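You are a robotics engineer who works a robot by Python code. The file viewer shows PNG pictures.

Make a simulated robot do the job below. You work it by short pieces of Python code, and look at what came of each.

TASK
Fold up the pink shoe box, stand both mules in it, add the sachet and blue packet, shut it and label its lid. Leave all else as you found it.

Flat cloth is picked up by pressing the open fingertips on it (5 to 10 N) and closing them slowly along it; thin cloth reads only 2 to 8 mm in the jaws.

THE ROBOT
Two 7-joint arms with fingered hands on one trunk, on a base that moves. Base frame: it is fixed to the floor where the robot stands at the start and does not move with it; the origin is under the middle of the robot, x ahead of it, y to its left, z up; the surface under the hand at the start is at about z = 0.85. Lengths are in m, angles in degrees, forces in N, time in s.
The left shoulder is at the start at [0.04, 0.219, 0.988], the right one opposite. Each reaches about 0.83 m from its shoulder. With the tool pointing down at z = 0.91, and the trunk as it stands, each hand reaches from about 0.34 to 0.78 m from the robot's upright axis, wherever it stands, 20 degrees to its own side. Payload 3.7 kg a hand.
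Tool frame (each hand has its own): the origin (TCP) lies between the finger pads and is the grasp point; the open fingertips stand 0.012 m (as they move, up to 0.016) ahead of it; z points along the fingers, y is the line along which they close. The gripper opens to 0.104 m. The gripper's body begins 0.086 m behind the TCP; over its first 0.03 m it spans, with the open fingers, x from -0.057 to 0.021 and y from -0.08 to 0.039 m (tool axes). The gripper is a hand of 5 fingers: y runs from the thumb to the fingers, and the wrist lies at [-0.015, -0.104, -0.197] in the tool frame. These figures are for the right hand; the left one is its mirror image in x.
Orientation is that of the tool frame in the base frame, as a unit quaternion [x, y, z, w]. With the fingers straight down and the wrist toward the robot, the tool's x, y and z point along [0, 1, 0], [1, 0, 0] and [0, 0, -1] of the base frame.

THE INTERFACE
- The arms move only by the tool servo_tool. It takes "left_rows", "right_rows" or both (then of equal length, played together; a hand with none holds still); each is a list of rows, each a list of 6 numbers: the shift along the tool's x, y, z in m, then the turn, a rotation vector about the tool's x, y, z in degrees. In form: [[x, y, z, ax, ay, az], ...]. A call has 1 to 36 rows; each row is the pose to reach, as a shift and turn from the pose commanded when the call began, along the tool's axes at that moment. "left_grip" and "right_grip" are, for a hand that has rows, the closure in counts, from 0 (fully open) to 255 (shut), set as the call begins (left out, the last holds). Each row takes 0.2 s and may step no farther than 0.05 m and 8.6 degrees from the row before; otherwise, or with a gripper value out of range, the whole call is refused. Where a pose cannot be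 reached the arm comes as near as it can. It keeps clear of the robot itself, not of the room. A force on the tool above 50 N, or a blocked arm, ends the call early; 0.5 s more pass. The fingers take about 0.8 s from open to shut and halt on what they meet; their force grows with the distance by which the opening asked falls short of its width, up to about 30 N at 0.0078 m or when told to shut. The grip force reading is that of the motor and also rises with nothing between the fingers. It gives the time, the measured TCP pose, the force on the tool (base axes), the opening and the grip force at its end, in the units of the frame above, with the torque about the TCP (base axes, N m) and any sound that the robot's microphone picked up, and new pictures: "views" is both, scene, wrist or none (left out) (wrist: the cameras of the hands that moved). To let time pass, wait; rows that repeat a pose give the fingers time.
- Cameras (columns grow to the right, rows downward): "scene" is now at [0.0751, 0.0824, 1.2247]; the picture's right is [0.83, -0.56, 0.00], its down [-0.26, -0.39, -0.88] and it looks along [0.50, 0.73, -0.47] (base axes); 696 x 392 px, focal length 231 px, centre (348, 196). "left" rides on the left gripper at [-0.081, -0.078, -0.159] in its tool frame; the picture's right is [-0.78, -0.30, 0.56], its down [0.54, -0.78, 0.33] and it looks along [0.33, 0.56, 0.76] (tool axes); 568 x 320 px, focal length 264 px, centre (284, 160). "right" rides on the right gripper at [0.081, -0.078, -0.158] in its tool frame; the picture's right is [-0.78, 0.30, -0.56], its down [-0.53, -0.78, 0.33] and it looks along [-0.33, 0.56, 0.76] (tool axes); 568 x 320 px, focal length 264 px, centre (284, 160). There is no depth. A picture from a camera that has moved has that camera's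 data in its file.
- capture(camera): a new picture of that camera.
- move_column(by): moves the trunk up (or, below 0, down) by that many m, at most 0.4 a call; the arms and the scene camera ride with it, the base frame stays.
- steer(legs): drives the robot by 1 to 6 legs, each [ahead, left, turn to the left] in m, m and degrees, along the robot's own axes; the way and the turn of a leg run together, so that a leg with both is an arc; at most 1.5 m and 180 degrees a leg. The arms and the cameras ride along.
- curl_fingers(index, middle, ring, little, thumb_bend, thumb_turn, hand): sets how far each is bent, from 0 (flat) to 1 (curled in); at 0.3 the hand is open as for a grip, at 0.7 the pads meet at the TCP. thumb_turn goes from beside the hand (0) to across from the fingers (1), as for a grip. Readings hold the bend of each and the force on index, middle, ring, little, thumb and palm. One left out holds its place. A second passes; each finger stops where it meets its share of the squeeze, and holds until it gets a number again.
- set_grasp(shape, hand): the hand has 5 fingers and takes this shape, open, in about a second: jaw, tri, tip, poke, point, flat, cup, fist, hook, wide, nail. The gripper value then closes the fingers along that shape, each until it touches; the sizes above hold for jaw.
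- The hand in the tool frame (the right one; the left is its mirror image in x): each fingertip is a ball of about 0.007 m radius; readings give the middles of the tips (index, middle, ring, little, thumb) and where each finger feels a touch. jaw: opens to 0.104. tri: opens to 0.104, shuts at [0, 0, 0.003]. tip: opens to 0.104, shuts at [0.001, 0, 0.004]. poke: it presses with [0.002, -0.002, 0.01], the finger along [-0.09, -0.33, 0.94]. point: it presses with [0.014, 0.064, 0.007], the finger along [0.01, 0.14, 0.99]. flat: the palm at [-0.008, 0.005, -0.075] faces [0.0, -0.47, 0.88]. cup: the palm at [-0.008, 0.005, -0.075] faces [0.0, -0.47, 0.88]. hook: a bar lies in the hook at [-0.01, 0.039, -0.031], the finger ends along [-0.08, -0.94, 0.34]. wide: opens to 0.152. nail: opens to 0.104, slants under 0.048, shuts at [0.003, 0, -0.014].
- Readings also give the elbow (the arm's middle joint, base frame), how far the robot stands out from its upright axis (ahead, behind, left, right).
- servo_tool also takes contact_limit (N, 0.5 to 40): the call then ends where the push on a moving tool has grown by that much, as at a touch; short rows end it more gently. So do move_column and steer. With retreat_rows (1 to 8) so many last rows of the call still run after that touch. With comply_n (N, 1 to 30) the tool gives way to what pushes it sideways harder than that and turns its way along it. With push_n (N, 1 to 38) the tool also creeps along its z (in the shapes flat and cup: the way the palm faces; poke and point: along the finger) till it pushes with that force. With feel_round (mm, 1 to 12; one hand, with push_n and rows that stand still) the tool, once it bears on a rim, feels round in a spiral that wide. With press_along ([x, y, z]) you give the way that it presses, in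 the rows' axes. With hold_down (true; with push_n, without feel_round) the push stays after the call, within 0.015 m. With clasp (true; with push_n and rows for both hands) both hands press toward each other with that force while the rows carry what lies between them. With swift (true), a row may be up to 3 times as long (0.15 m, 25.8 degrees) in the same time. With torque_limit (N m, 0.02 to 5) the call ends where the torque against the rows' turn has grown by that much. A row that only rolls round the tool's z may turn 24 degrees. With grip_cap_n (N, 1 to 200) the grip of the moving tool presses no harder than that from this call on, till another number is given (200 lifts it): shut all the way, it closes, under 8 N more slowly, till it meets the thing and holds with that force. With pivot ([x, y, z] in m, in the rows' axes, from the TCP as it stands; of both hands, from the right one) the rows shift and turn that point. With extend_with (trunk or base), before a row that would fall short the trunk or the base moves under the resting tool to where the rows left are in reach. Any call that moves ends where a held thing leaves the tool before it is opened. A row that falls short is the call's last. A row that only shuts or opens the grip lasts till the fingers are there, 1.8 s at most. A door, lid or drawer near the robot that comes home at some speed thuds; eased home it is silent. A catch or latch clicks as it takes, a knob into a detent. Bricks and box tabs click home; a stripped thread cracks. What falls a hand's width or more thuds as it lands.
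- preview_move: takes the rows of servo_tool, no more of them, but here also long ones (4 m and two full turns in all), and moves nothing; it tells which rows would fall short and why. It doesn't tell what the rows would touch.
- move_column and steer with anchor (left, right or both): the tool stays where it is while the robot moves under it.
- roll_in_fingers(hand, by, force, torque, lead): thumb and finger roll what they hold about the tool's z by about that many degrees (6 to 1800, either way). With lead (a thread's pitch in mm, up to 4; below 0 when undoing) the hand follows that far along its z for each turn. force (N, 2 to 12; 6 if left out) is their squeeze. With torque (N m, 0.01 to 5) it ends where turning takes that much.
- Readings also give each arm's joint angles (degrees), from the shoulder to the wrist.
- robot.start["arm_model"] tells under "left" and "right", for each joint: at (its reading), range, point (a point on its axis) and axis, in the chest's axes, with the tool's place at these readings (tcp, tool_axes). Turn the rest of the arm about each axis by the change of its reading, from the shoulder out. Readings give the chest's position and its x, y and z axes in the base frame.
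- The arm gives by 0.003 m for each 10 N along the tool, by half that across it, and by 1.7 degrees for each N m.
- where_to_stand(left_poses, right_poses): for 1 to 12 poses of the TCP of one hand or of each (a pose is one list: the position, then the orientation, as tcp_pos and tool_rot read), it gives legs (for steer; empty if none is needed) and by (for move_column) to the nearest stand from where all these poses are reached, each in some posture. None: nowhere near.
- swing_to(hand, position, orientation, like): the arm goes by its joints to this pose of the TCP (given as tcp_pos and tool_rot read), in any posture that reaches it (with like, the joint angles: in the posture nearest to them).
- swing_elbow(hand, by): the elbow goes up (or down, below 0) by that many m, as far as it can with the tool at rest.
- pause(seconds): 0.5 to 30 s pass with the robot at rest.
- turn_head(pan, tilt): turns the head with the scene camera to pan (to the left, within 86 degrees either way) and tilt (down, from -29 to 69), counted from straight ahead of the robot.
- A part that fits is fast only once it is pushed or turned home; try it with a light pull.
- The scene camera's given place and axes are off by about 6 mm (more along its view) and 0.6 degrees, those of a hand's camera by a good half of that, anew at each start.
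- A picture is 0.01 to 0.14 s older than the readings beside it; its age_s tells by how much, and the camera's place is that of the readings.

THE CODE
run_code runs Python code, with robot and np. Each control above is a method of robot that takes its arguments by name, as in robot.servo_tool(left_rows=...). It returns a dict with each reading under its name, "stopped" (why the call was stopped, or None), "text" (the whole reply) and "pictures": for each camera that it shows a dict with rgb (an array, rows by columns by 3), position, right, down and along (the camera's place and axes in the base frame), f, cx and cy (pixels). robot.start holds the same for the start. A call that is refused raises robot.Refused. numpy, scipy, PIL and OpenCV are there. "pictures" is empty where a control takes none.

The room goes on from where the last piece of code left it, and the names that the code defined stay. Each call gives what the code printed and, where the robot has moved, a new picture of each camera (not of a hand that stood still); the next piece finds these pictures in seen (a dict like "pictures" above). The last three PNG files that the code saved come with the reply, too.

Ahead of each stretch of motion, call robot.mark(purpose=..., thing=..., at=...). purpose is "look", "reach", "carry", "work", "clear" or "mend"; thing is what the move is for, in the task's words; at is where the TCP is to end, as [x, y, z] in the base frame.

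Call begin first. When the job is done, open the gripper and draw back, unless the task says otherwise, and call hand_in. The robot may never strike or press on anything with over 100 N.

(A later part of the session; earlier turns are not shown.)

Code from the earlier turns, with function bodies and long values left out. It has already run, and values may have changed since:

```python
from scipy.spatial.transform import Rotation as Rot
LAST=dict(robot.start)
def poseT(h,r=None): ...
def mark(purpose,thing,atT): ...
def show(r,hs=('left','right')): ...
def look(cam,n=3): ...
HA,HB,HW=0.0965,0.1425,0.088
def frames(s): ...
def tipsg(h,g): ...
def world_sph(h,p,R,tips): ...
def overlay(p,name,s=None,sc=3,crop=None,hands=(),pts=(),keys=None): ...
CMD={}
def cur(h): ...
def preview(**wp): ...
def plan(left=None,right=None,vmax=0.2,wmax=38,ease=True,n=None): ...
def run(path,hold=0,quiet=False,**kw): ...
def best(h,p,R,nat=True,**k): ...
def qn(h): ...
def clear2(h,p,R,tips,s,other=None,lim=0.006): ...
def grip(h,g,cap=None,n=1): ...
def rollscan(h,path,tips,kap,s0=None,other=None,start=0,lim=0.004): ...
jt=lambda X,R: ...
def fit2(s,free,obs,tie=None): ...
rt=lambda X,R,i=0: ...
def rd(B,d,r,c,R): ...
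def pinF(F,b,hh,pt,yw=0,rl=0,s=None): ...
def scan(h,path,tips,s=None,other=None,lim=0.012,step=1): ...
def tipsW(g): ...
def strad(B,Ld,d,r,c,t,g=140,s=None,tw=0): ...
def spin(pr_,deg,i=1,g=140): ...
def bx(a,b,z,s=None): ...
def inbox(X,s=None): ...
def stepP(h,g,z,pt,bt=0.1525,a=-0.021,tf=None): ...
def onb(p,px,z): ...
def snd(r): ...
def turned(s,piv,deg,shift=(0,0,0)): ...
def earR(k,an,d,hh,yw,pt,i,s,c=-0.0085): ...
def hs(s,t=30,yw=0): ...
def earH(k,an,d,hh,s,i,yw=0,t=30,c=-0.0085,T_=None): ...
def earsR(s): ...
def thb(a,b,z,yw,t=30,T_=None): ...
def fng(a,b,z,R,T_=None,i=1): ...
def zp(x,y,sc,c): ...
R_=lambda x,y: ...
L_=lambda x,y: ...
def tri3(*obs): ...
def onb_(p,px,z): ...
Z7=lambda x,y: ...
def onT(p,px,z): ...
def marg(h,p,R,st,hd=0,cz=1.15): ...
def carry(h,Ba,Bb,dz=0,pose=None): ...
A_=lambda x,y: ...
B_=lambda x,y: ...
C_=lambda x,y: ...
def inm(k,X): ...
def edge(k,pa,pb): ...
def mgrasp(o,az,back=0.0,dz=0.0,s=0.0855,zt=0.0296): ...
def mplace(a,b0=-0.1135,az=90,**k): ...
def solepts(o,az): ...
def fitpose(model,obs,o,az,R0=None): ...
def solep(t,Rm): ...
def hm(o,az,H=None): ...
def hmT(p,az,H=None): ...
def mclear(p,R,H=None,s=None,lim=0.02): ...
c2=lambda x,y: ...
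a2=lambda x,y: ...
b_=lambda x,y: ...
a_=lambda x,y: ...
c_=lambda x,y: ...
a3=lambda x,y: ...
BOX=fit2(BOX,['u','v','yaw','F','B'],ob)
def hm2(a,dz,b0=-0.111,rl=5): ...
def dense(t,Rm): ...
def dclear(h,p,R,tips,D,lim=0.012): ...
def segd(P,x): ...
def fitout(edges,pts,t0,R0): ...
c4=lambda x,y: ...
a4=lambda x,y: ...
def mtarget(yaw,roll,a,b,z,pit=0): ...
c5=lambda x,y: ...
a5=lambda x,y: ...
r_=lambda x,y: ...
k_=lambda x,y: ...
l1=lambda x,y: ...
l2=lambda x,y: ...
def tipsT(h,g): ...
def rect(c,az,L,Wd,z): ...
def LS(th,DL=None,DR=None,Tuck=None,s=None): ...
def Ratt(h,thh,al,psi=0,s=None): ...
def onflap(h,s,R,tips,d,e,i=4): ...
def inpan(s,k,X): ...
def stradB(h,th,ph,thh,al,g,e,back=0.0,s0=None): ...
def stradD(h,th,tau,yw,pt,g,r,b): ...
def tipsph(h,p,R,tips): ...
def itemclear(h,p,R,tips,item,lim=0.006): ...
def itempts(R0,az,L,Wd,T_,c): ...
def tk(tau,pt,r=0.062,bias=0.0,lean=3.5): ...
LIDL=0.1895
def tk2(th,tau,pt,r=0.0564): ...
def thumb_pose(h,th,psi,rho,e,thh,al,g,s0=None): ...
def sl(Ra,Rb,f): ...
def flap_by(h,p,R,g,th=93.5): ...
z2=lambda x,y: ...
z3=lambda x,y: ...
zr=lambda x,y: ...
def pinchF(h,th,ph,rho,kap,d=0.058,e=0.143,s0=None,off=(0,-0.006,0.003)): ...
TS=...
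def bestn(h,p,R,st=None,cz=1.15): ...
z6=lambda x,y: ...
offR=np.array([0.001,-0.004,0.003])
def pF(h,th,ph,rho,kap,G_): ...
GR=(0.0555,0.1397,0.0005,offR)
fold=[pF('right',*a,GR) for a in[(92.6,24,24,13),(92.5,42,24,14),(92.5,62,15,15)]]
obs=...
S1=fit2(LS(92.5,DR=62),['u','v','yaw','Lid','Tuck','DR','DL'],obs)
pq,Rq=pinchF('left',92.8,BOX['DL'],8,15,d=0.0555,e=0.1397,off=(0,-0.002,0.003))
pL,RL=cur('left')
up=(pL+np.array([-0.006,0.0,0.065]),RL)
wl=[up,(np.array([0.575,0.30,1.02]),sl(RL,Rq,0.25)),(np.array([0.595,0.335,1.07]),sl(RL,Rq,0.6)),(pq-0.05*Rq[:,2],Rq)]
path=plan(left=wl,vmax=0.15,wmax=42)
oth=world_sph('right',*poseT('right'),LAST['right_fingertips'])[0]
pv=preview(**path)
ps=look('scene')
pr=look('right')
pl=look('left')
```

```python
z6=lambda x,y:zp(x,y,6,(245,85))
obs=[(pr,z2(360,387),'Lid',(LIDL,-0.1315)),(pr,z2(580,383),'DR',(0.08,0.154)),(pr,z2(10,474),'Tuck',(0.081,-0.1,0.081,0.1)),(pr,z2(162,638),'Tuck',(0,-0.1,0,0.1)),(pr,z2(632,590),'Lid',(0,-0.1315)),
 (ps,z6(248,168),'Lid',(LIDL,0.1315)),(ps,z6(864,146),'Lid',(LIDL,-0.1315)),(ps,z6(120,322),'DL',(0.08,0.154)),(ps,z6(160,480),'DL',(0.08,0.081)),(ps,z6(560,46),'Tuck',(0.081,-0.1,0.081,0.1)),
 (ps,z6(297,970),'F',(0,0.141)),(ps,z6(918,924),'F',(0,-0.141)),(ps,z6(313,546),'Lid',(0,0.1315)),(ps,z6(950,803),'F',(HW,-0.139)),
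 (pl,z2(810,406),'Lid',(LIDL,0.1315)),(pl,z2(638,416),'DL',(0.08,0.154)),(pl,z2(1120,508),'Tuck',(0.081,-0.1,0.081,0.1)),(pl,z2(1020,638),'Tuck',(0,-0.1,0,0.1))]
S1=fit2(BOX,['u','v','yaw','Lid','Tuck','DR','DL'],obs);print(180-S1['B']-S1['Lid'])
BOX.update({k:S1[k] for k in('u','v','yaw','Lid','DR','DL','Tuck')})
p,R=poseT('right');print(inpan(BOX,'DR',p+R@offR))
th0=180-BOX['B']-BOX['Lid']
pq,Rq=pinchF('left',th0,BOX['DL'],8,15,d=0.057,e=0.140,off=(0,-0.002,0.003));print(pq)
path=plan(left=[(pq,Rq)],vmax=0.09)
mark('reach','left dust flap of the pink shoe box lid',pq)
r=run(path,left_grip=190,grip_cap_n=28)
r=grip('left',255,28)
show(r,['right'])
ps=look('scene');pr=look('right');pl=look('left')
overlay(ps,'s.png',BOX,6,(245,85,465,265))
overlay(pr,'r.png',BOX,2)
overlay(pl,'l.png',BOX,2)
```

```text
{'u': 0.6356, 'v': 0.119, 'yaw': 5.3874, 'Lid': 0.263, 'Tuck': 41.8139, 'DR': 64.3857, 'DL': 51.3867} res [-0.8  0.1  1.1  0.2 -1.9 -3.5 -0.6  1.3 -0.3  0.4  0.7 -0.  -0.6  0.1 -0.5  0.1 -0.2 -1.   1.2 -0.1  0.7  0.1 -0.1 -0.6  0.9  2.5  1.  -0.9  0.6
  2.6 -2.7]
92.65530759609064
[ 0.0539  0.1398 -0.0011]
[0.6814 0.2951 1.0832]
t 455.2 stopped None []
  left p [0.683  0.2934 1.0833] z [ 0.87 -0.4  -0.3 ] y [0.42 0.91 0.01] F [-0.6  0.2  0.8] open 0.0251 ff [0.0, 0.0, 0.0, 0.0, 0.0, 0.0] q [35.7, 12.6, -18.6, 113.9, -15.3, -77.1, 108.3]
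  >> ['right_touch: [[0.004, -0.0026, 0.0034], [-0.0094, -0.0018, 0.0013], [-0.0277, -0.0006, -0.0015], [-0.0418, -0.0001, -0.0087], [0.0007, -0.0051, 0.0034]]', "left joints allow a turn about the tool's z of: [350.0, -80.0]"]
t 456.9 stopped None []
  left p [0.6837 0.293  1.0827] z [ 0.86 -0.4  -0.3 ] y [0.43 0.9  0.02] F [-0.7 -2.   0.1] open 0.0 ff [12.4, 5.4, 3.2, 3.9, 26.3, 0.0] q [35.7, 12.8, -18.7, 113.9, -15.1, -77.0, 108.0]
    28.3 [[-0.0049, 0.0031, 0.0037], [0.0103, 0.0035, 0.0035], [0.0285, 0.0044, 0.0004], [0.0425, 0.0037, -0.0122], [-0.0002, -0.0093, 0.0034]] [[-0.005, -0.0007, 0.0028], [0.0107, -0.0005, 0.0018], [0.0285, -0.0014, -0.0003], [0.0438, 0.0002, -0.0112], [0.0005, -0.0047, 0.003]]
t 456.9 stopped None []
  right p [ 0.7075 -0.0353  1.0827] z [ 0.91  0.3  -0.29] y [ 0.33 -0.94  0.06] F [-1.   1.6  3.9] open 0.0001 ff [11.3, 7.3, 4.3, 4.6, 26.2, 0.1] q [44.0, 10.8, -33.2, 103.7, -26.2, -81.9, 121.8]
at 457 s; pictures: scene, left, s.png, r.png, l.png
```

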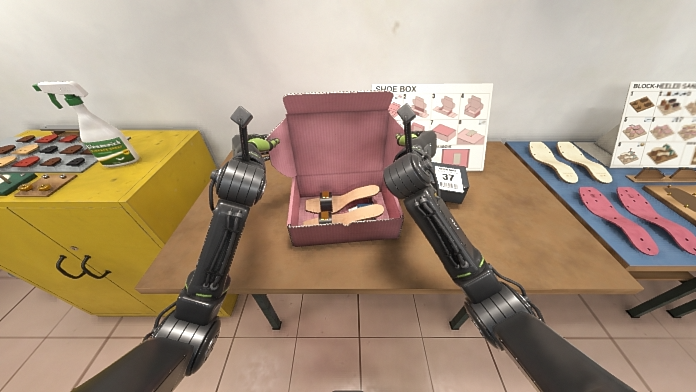

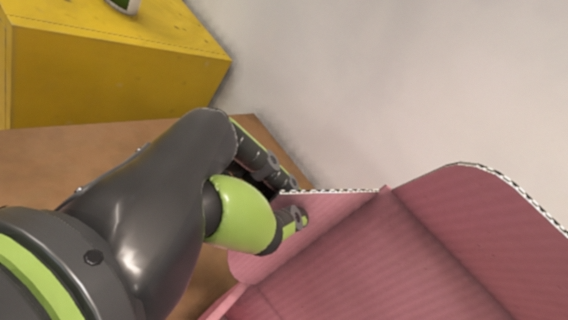

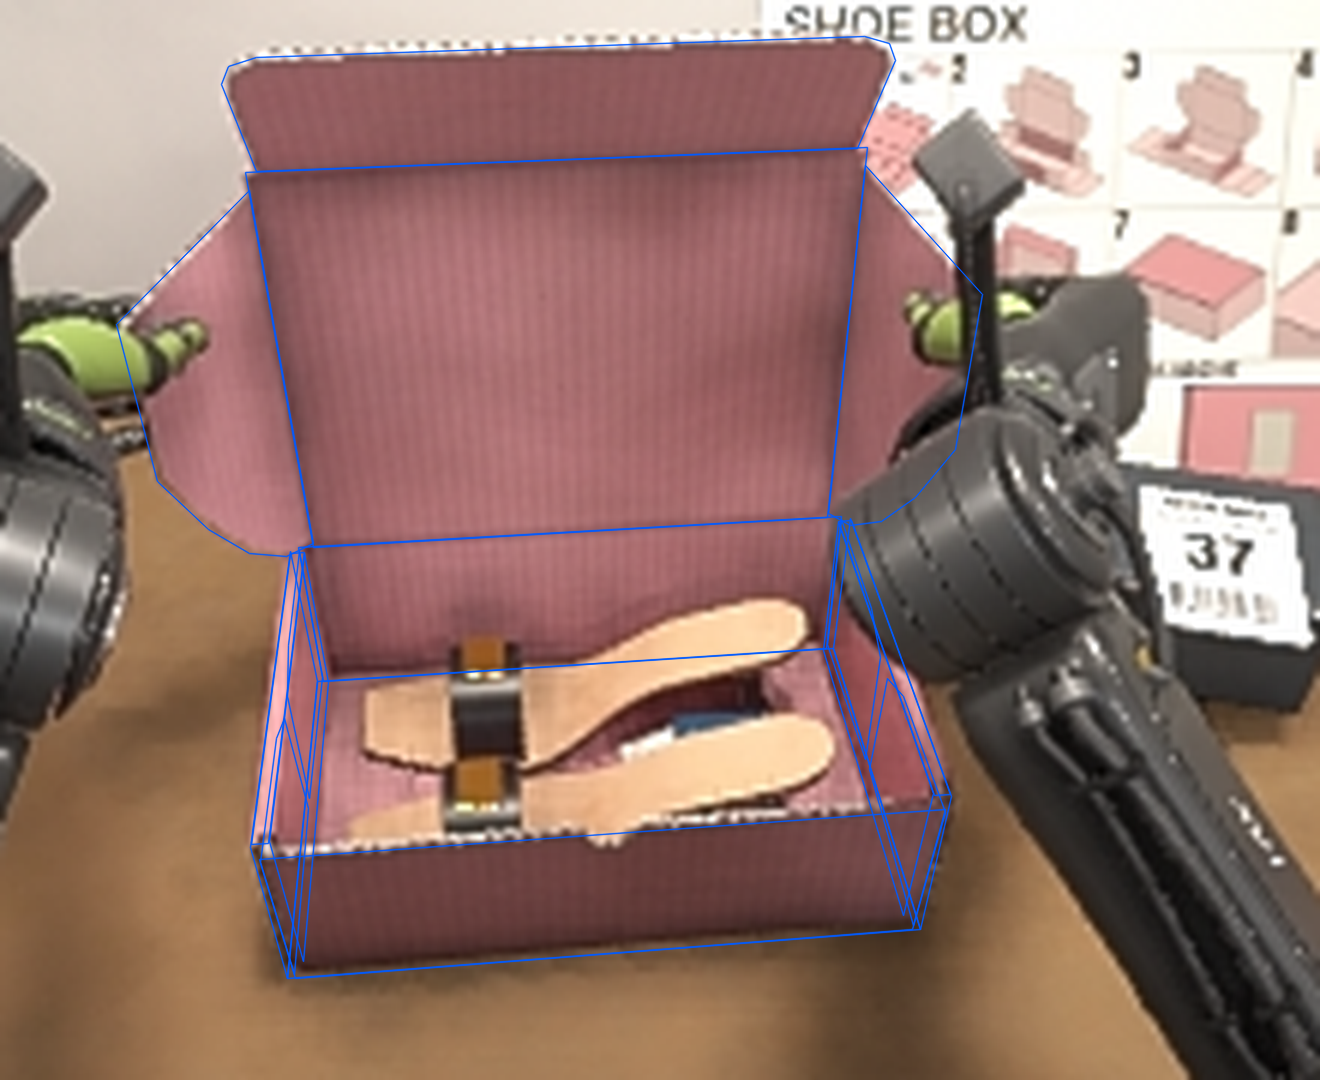

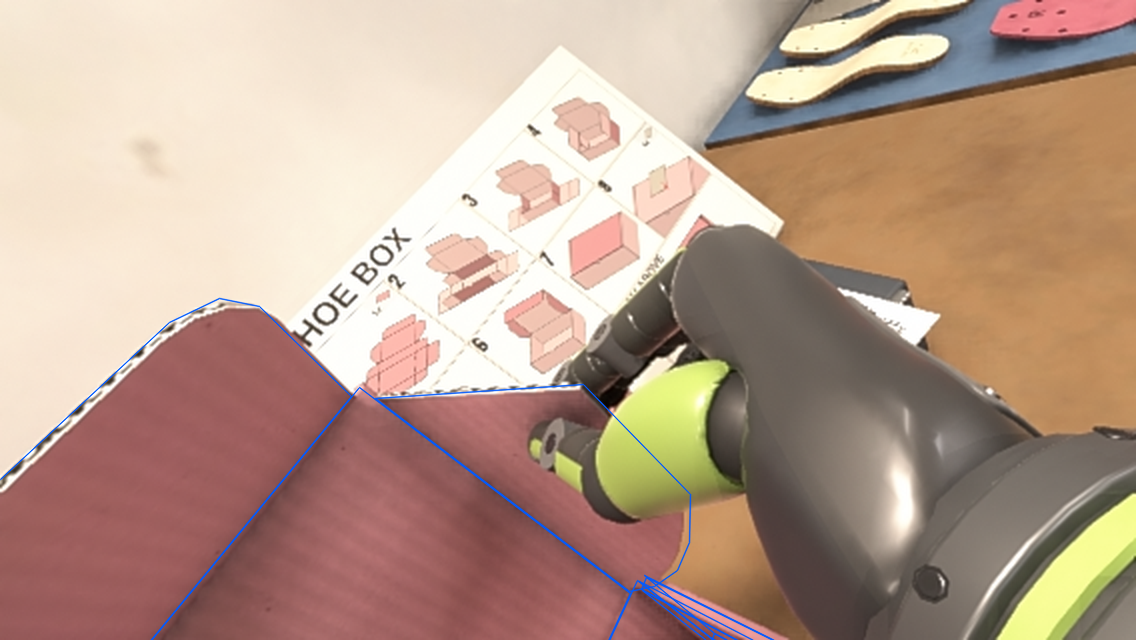

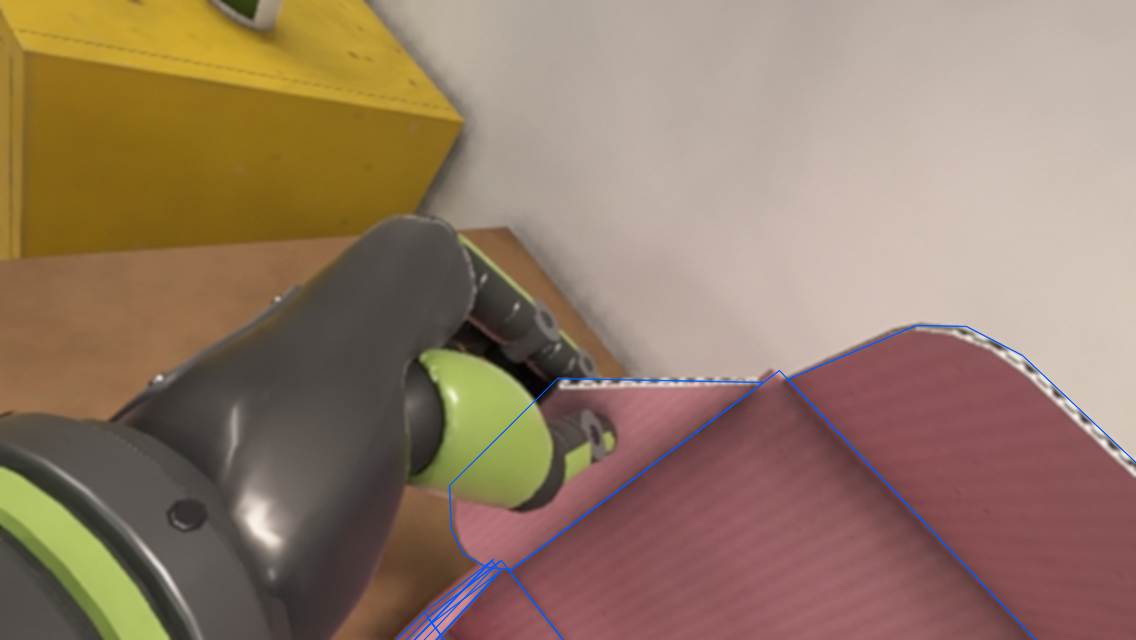

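```python
offL=np.array([0,-0.003,0.003]);p,R=poseT('left');print(inpan(BOX,'DL',p+R@offL))
GL=(0.0535,0.1395,0.0,offL);GR=(0.054,0.1398,-0.0005,offR)
def both(th,ph,rho,kap): return pF('left',th,ph,rho,kap,GL),pF('right',th,ph,rho,kap,GR)
TSL=np.array(LAST['left_fingertips']);TSR=np.array(LAST['right_fingertips'])
for a in[(92.6,80,-4,15),(92.6,98,-20,16),(78,98,-20,27),(62,98,-20,40),(50,98,-20,50),(45,98,-20,54),(45,98,-20,62),(42,98,-20,62)]:
    (pl_,Rl_),(pr_,Rr_)=both(*a);s=LS(a[0],a[1],a[1])
    oth=world_sph('right',pr_,Rr_,TSR)[0]
    c={k:v for k,v in clear2('left',pl_,Rl_,TSL,s,oth,0.015).items() if not k.endswith('DL')}
    print(a,pl_.round(3),pr_.round(3),bestn('left',pl_,Rl_),bestn('right',pr_,Rr_),c)
wl=[pF('left',92.6,75,-1,15,GL),both(92.6,98,-20,16)[0]];wr=[pF('right',92.6,80,-2,15,GR),both(92.6,98,-20,16)[1]]
cl=[both(*a) for a in[(78,98,-20,27),(62,98,-20,40),(46,98,-20,56)]]
path=plan(left=wl+[c[0] for c in cl],right=wr+[c[1] for c in cl],vmax=0.06,wmax=25)
print(len(path['left']));pv=preview(**path)
```

```text
[0.0538 0.1395 0.0004]
(92.6, 80, -4, 15) [0.674 0.268 1.083] [ 0.701 -0.022  1.082] 19 29 {}
(92.6, 98, -20, 16) [0.676 0.251 1.083] [ 0.699 -0.005  1.082] 12 22 {}
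(78, 98, -20, 27) [0.641 0.248 1.066] [ 0.665 -0.008  1.065] 12 22 {}
(62, 98, -20, 40) [0.61  0.245 1.039] [ 0.634 -0.011  1.038] 18 27 {}
(50, 98, -20, 50) [0.592 0.243 1.013] [ 0.616 -0.012  1.012] 23 25 {}
(45, 98, -20, 54) [0.586 0.243 1.001] [ 0.61  -0.013  1.   ] 23 24 {'lit>FL': 14, 'lit_tip>FL': 13, 'lit>SL': 9, 'lit_tip>SL': 10, 'lit>TL': 9, 'lit_tip>TL': 9, 'lit>IL': 12, 'lit_tip>IL': 9}
(45, 98, -20, 62) [0.587 0.243 1.002] [ 0.61  -0.013  1.   ] 17 23 {'lit>SL': 13, 'lit_tip>SL': 13, 'lit>TL': 13, 'lit_tip>TL': 13, 'lit_tip>IL': 13}
(42, 98, -20, 62) [0.584 0.242 0.994] [ 0.607 -0.013  0.993] 21 23 {'lit>FL': 9, 'lit_tip>FL': 8, 'lit>SL': 4, 'lit_tip>SL': 5, 'lit>TL': 4, 'lit_tip>TL': 4, 'lit>IL': 8, 'lit_tip>IL': 4}
16
every row is in reach
left fingertips at the last pose, as now bent (base frame): [[0.435, 0.473, 1.007], [0.432, 0.47, 0.991], [0.428, 0.467, 0.975], [0.414, 0.461, 0.962], [0.437, 0.461, 1.004]]
right fingertips at the last pose, as now bent (base frame): [[0.565, 0.25, 1.004], [0.561, 0.247, 0.992], [0.555, 0.245, 0.975], [0.544, 0.238, 0.961], [0.555, 0.257, 1.004]]
at 457 s; pictures: scene
```

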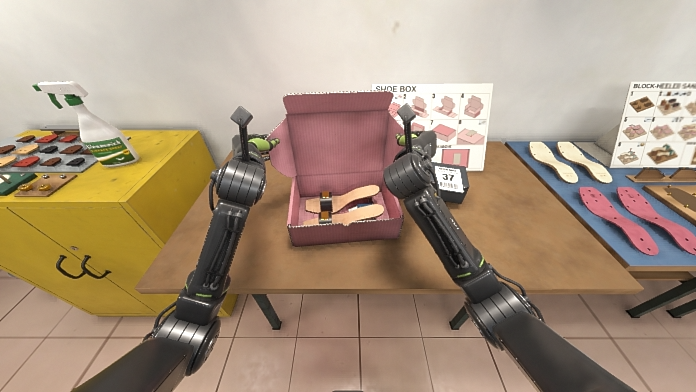

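```python
path=plan(left=wl,right=wr,vmax=0.04,wmax=25)
mark('work','dust flaps of the pink shoe box lid',wr[-1][0])
r=run(path,hold=1,grip_cap_n=22);print(r['left_fingertips'],r['right_fingertips'])
ps=look('scene');pr=look('right');pl=look('left')
S1=LS(92.6,98,98)
overlay(ps,'s.png',S1,6,(245,85,465,265))
overlay(pr,'r.png',S1,2)
overlay(pl,'l.png',S1,2)
```

```text
t 458.8 stopped None []
  left p [0.6761 0.2538 1.0827] z [ 0.95 -0.1  -0.3 ] y [ 0.08  0.99 -0.09] F [-0.8  6.2 -0.2] open 0.0 ff [17.9, 8.1, 5.4, 0.1, 24.4, 0.0] q [45.6, 4.1, -34.7, 104.0, -36.1, -99.9, 128.8]
  right p [ 0.7009 -0.0065  1.082 ] z [ 0.91  0.28 -0.3 ] y [ 0.26 -0.96 -0.1 ] F [-0.1 -6.2  2.2] open 0.0001 ff [15.1, 8.6, 3.5, 0.1, 21.0, 0.0] q [49.2, 7.6, -37.9, 101.3, -23.9, -92.6, 131.1]
  >> ['left_touch: [[-0.0074, -0.0002, 0.005], [0.0105, -0.0005, 0.0048], [0.0275, -0.0007, 0.0024], -, [-0.0007, -0.0039, 0.0005]]', 'right_touch: [[0.0044, -0.0001, 0.0051], [-0.0143, -0.0003, 0.0063], [-0.0268, -0.0025, 0.0002], -, [-0.0011, -0.0049, 0.0012]]', "left joints allow a turn about the tool's z of: [360.0, -70.0]", "right joints allow a turn about the tool's z of: [100.0, -130.0]"]
[[-0.0068, 0.0042, 0.0045], [0.0096, 0.0041, 0.0035], [0.0285, 0.0044, 0.0004], [0.0426, 0.0012, -0.0122], [-0.0009, -0.009, 0.0026]] [[0.0045, 0.0039, 0.0045], [-0.0109, 0.0042, 0.0013], [-0.0276, 0.0034, -0.0009], [-0.0416, 0.0, -0.013], [-0.0008, -0.0091, 0.0034]]
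at 459 s; pictures: scene, right, left, s.png, r.png, l.png
```

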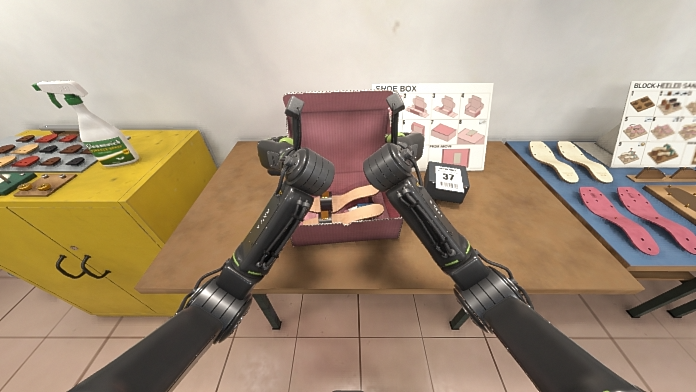

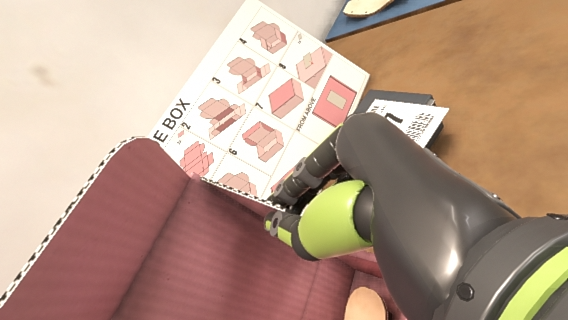

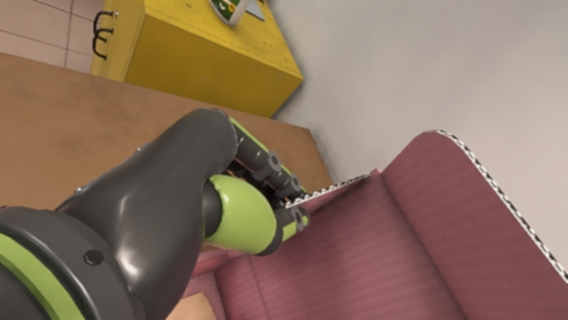

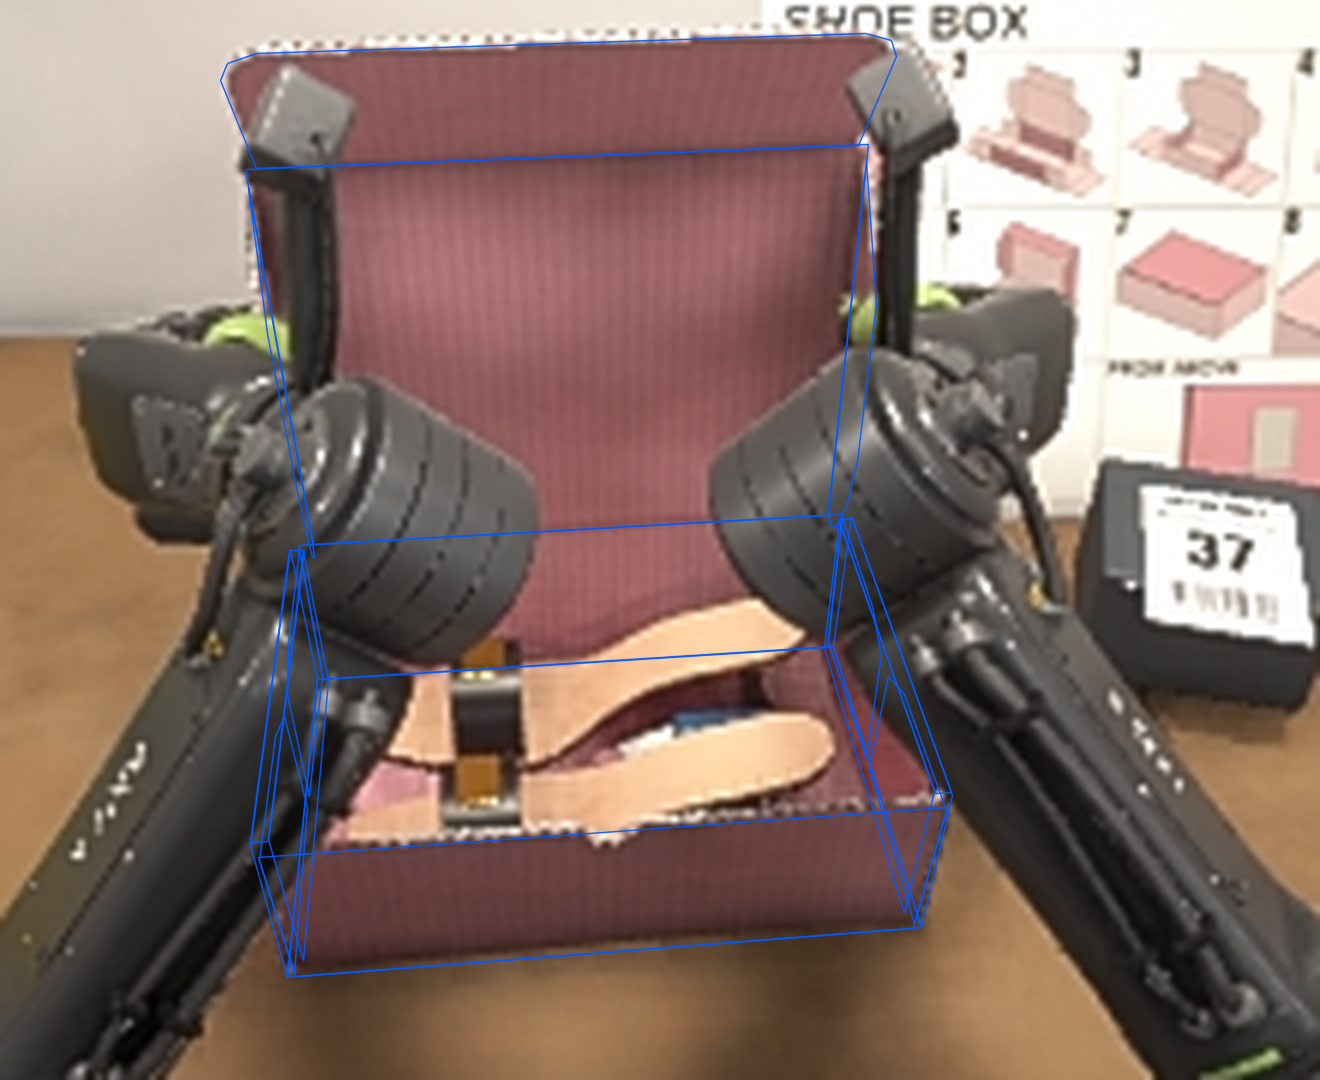

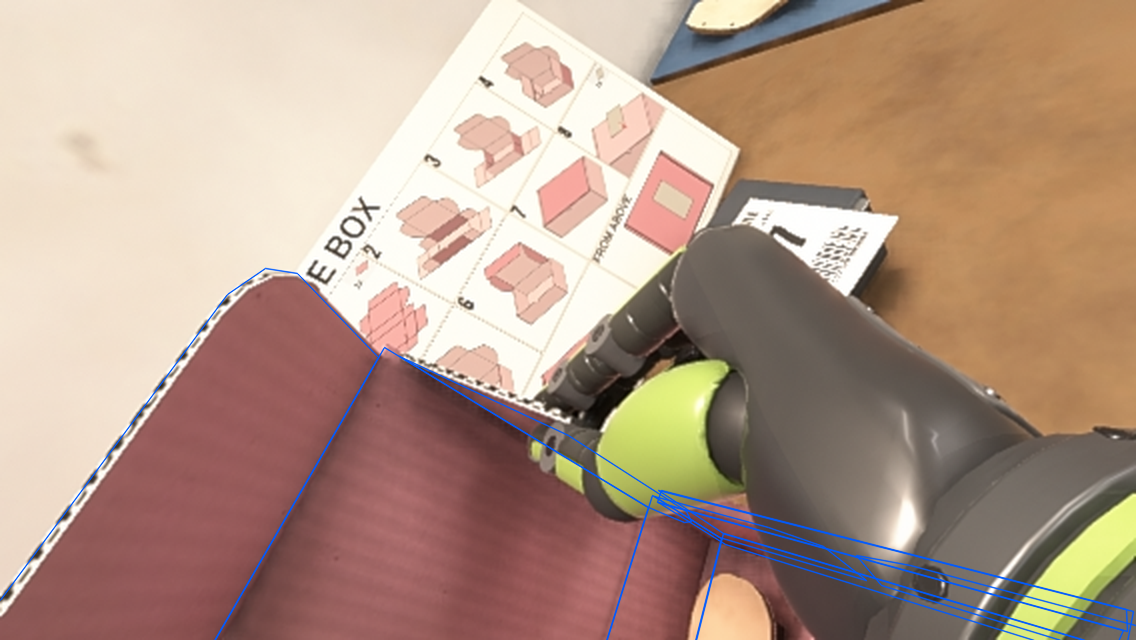

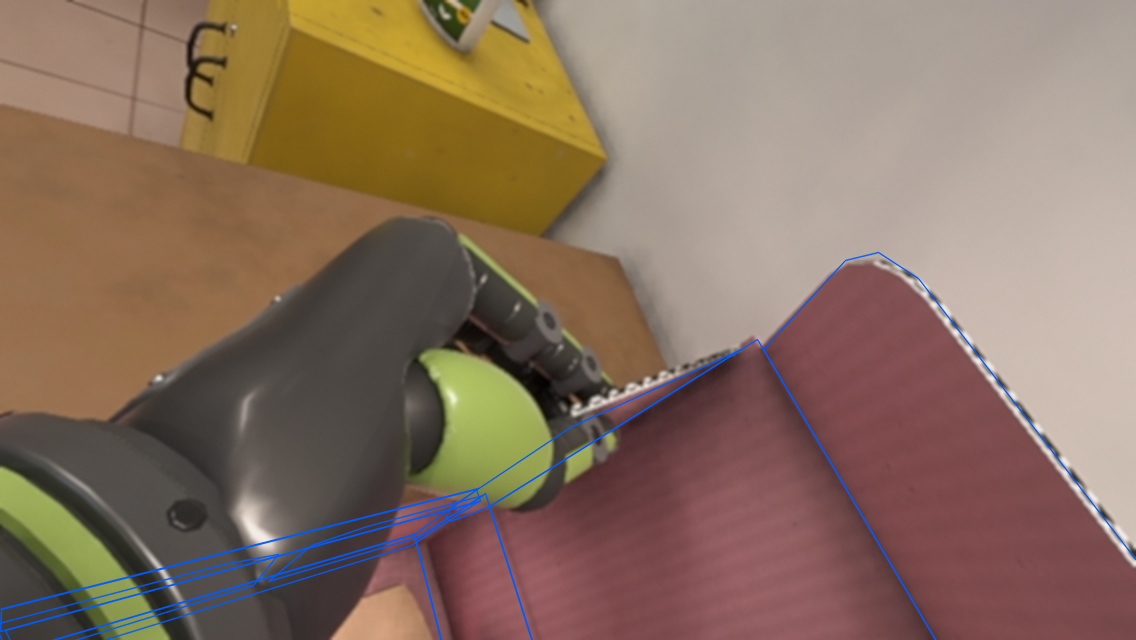

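```python
obs=[(pr,z2(386,347),'Lid',(LIDL,-0.1315)),(pr,z2(560,415),'DR',(0,0.182,0.08,0.154)),(pr,z2(480,384),'DR',(0,0.182,0.08,0.154)),(pr,z2(8,600),'Tuck',(0.081,-0.1,0.081,0.1)),(pr,z2(222,638),'Tuck',(0,-0.1,0,0.1)),(pr,z2(612,620),'Lid',(0,-0.1,0,0.1)),
 (ps,z6(246,166),'Lid',(LIDL,0.1315)),(ps,z6(560,41),'Tuck',(0.081,-0.1,0.081,0.1)),
 (ps,z6(297,970),'F',(0,0.141)),(ps,z6(918,922),'F',(0,-0.141)),(ps,z6(947,800),'F',(HW,-0.139)),(ps,z6(251,300),'DL',(0,0.182,0.08,0.154)),
 (pl,z2(753,338),'Lid',(LIDL,0.1315)),(pl,z2(572,410),'DL',(0.08,0.154)),(pl,z2(660,378),'DL',(0,0.182,0.08,0.154)),(pl,z2(1120,535),'Tuck',(0.081,-0.1,0.081,0.1)),(pl,z2(928,638),'Tuck',(0,-0.1,0,0.1))]
S1=fit2(S1,['u','v','yaw','Lid','Tuck','DR','DL'],obs);print(180-S1['B']-S1['Lid'])
for h,k in(('left','DL'),('right','DR')):
    p,R=poseT(h);T_=np.array(LAST[h+'_fingertips']);print(h,[inpan(S1,'Lid',p+R@t).round(4) for t in T_[[0,1,2,4]]],cur(h)[0]-p)
overlay(pr,'r.png',None,6,(170,150,400,320))
overlay(pl,'l.png',None,6,(170,150,400,320))
overlay(ps,'s.png',None,12,(275,100,410,160))
```

```text
{'u': 0.636, 'v': 0.1205, 'yaw': 4.6987, 'Lid': 0.5567, 'Tuck': 41.8937, 'DR': 93.5584, 'DL': 95.3036} res [-0.3  0.3  0.3 -0.7 -2.  -2.6  0.5 -0.2  0.2  0.6 -2.   0.5 -1.   1.3 -1.   1.6  0.4  2.5  0.5 -3.2  1.3  0.2  1.9 -2.5]
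92.36159892388088
left [array([0.1451, 0.1332, 0.049 ]), array([0.1296, 0.1327, 0.0545]), array([0.1123, 0.1328, 0.0626]), array([0.141 , 0.1203, 0.0546])] [-0.0006 -0.0029  0.    ]
right [array([ 0.1424, -0.135 ,  0.0462]), array([ 0.1284, -0.1354,  0.0534]), array([ 0.113 , -0.1345,  0.0602]), array([ 0.1387, -0.1223,  0.0512])] [-0.002   0.0019  0.    ]
at 459 s; pictures: r.png, l.png, s.png
```

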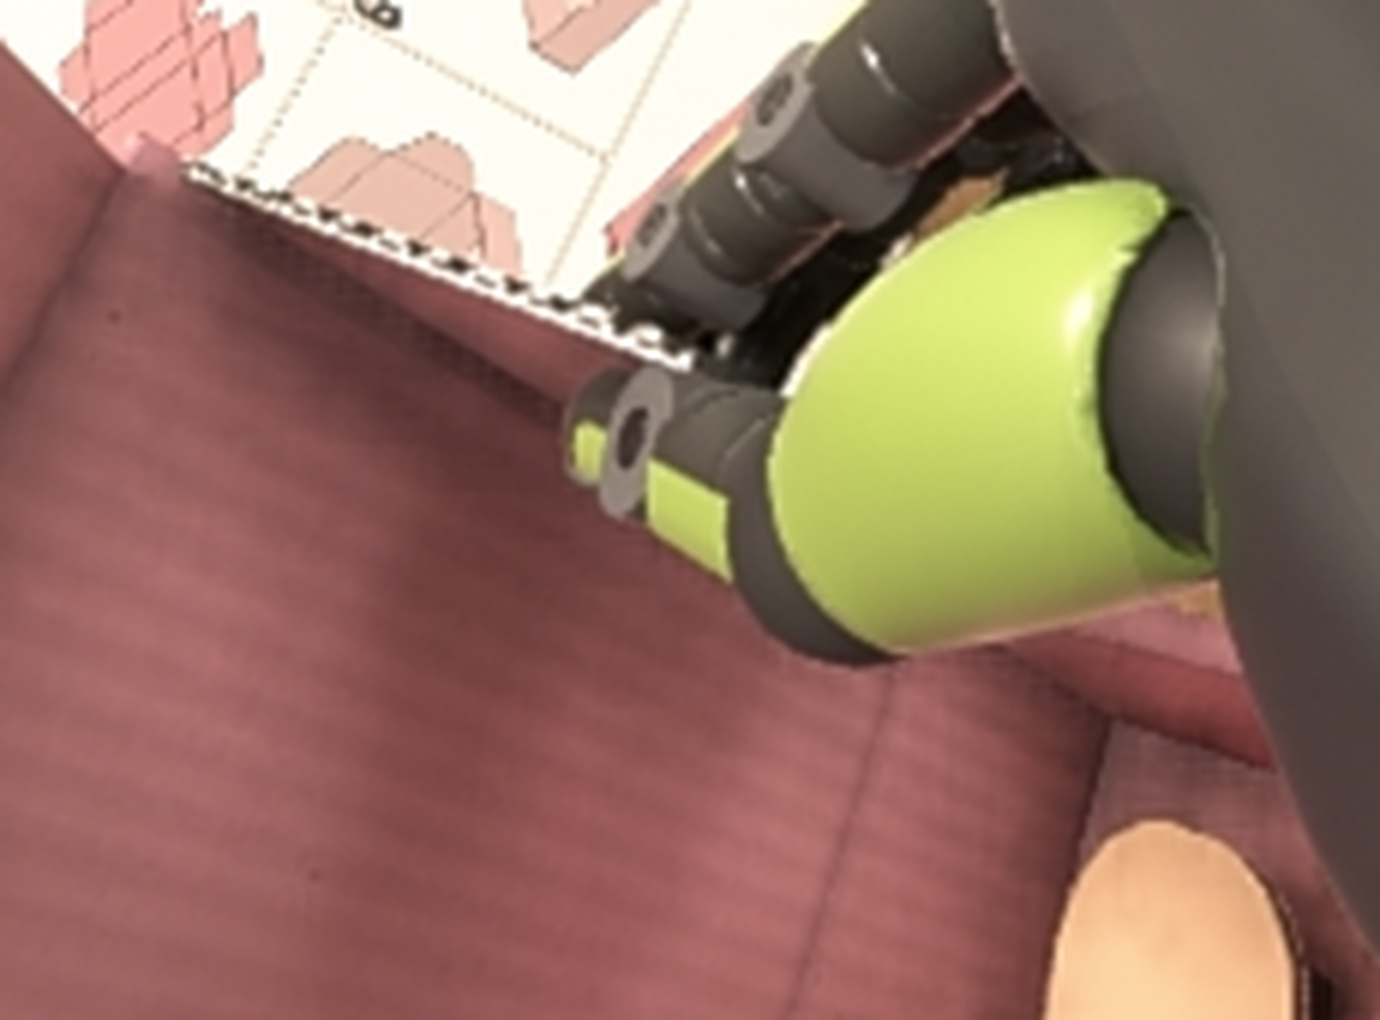

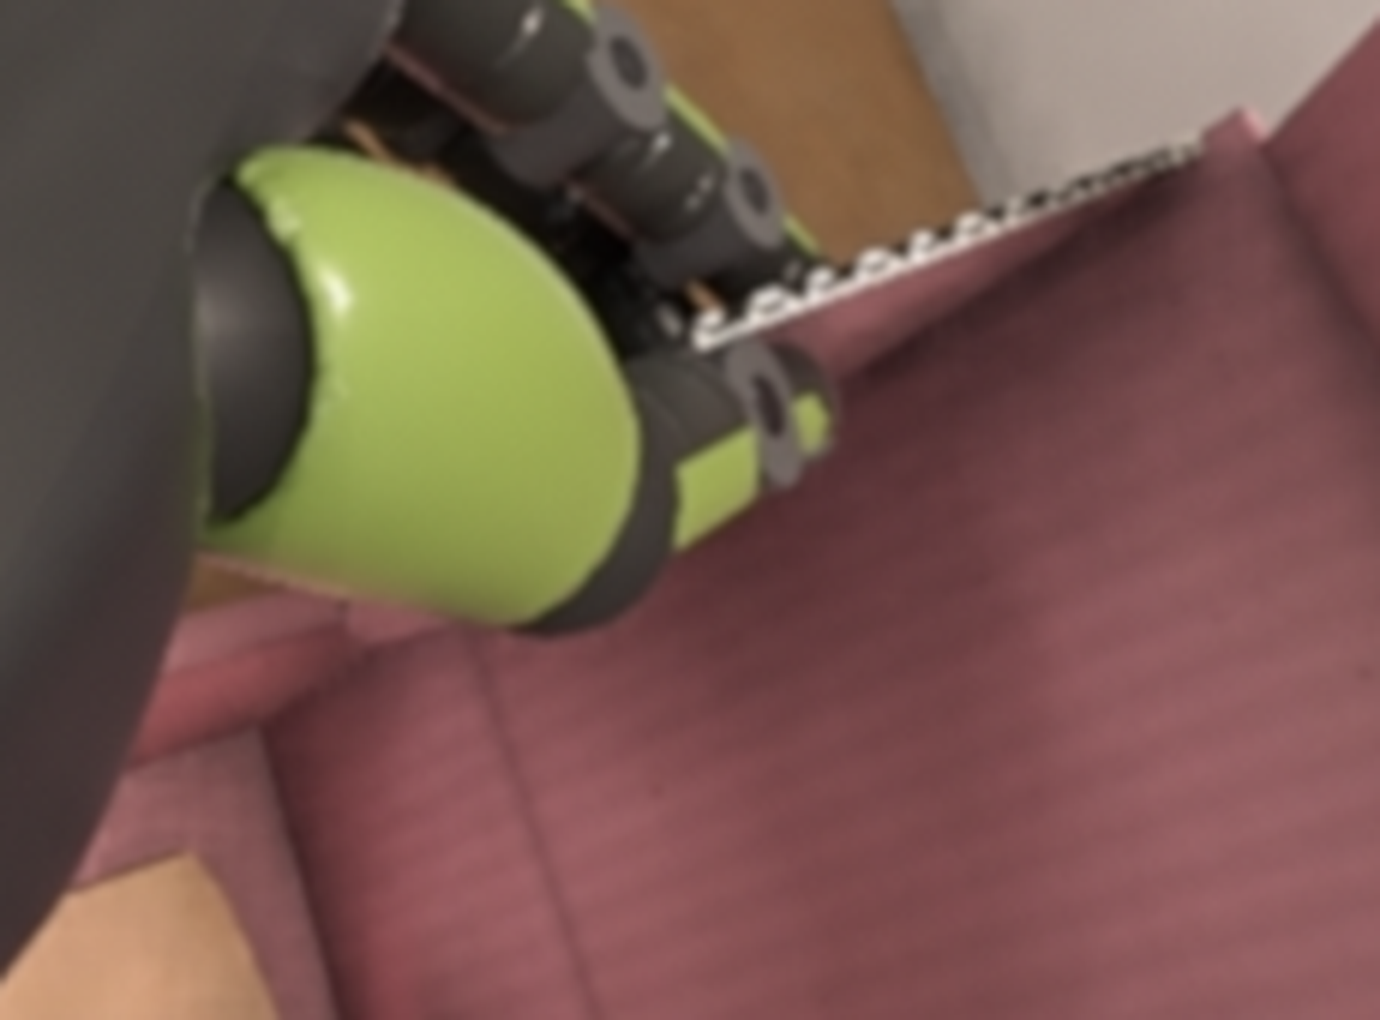

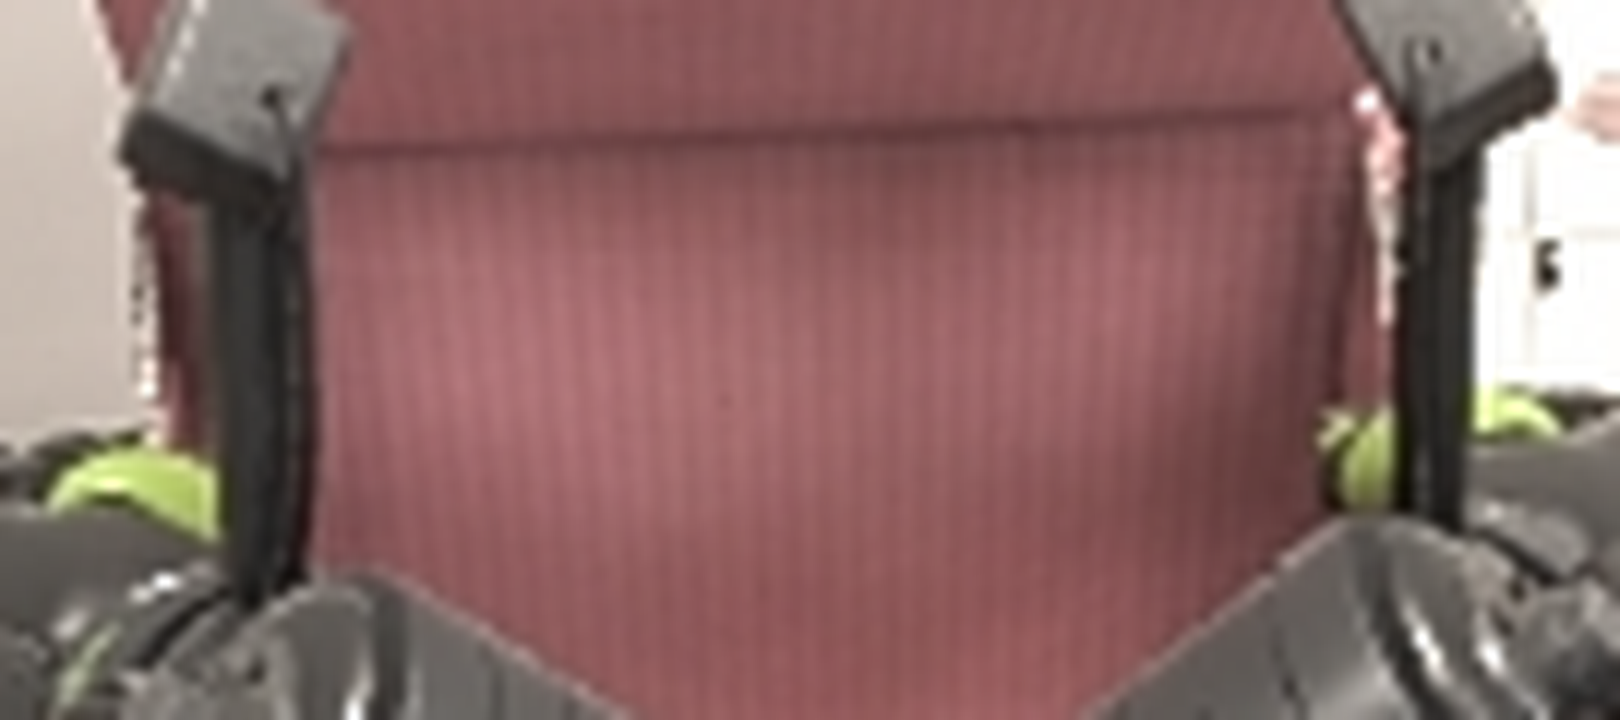

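```python
BOX.update(u=0.6358,v=0.1198,yaw=5.1)
GL=(0.0535,0.1388,0.0,offL);GR=(0.054,0.1393,-0.0005,offR)
cl=[both(*a) for a in[(91,102,-22,17),(78,102,-22,27),(62,101,-21,40),(46,99,-20,57)]]
path=plan(left=[c[0] for c in cl],right=[c[1] for c in cl],vmax=[0.012,0.04,0.04,0.04],wmax=25)
print(len(path['left']),path['left'][0][0]-cur('left')[0],path['right'][0][0]-cur('right')[0]);pv=preview(**path)
if 'every row is in reach' in pv['text']:
    mark('work','lid of the pink shoe box',cl[-1][1][0])
    r=run(path,contact_limit=14);print(r['left_fingertips'],r['right_fingertips'])
ps=look('scene');pr=look('right');pl=look('left')
S1=LS(46,95,95)
overlay(ps,'s.png',S1,6,(245,100,465,280))
overlay(pr,'r.png',S1,2)
overlay(pl,'l.png',S1,2)
```

```text
19 [-0.0001 -0.0008 -0.0001] [-0.0002  0.0012 -0.0001]
every row is in reach
left fingertips at the last pose, as now bent (base frame): [[0.436, 0.476, 1.008], [0.433, 0.472, 0.991], [0.429, 0.467, 0.974], [0.416, 0.458, 0.964], [0.439, 0.462, 1.004]]
right fingertips at the last pose, as now bent (base frame): [[0.565, 0.251, 1.005], [0.56, 0.248, 0.991], [0.554, 0.247, 0.976], [0.54, 0.241, 0.964], [0.554, 0.259, 1.002]]
t 464.7 stopped None []
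  left p [0.5909 0.2434 1.0051] z [ 0.97 -0.15 -0.17] y [ 0.12  0.98 -0.17] F [-0.6  2.4  5. ] open 0.0 ff [14.8, 7.0, 4.7, 0.1, 24.0, 0.0] q [25.9, 10.7, -43.2, 119.7, -45.8, -96.8, 144.4]
  right p [ 0.6125 -0.0108  1.    ] z [ 0.93  0.32 -0.18] y [ 0.29 -0.94 -0.18] F [ 0.2 -3.1 -0.4] open 0.001 ff [11.0, 10.8, 3.4, 0.0, 21.5, 0.1] q [28.5, 14.8, -43.2, 118.6, -34.3, -89.0, 145.2]
  >> ['left_touch: [[-0.0059, 0.0002, 0.0049], [0.015, 0.0013, 0.008], [0.0274, -0.0001, 0.001], -, [-0.0012, -0.0046, 0.001]]', 'right_touch: [[0.0061, 0.0003, 0.0063], [-0.005, -0.0004, 0.0088], [-0.0241, -0.0002, 0.0068], -, [0.0038, -0.0053, 0.0]]', "left joints allow a turn about the tool's z of: [220.0, -50.0]", "right joints allow a turn about the tool's z of: [80.0, -240.0]"]
[[-0.0061, 0.0045, 0.0041], [0.012, 0.0053, 0.0039], [0.0274, 0.0043, -0.0007], [0.0419, 0.0009, -0.0129], [-0.0009, -0.009, 0.0026]] [[0.0071, 0.0038, 0.0045], [-0.0081, 0.0045, 0.0022], [-0.0275, 0.002, -0.0006], [-0.0416, 0.0, -0.013], [0.0024, -0.0093, 0.003]]
at 465 s; pictures: scene, right, left, s.png, r.png, l.png
```

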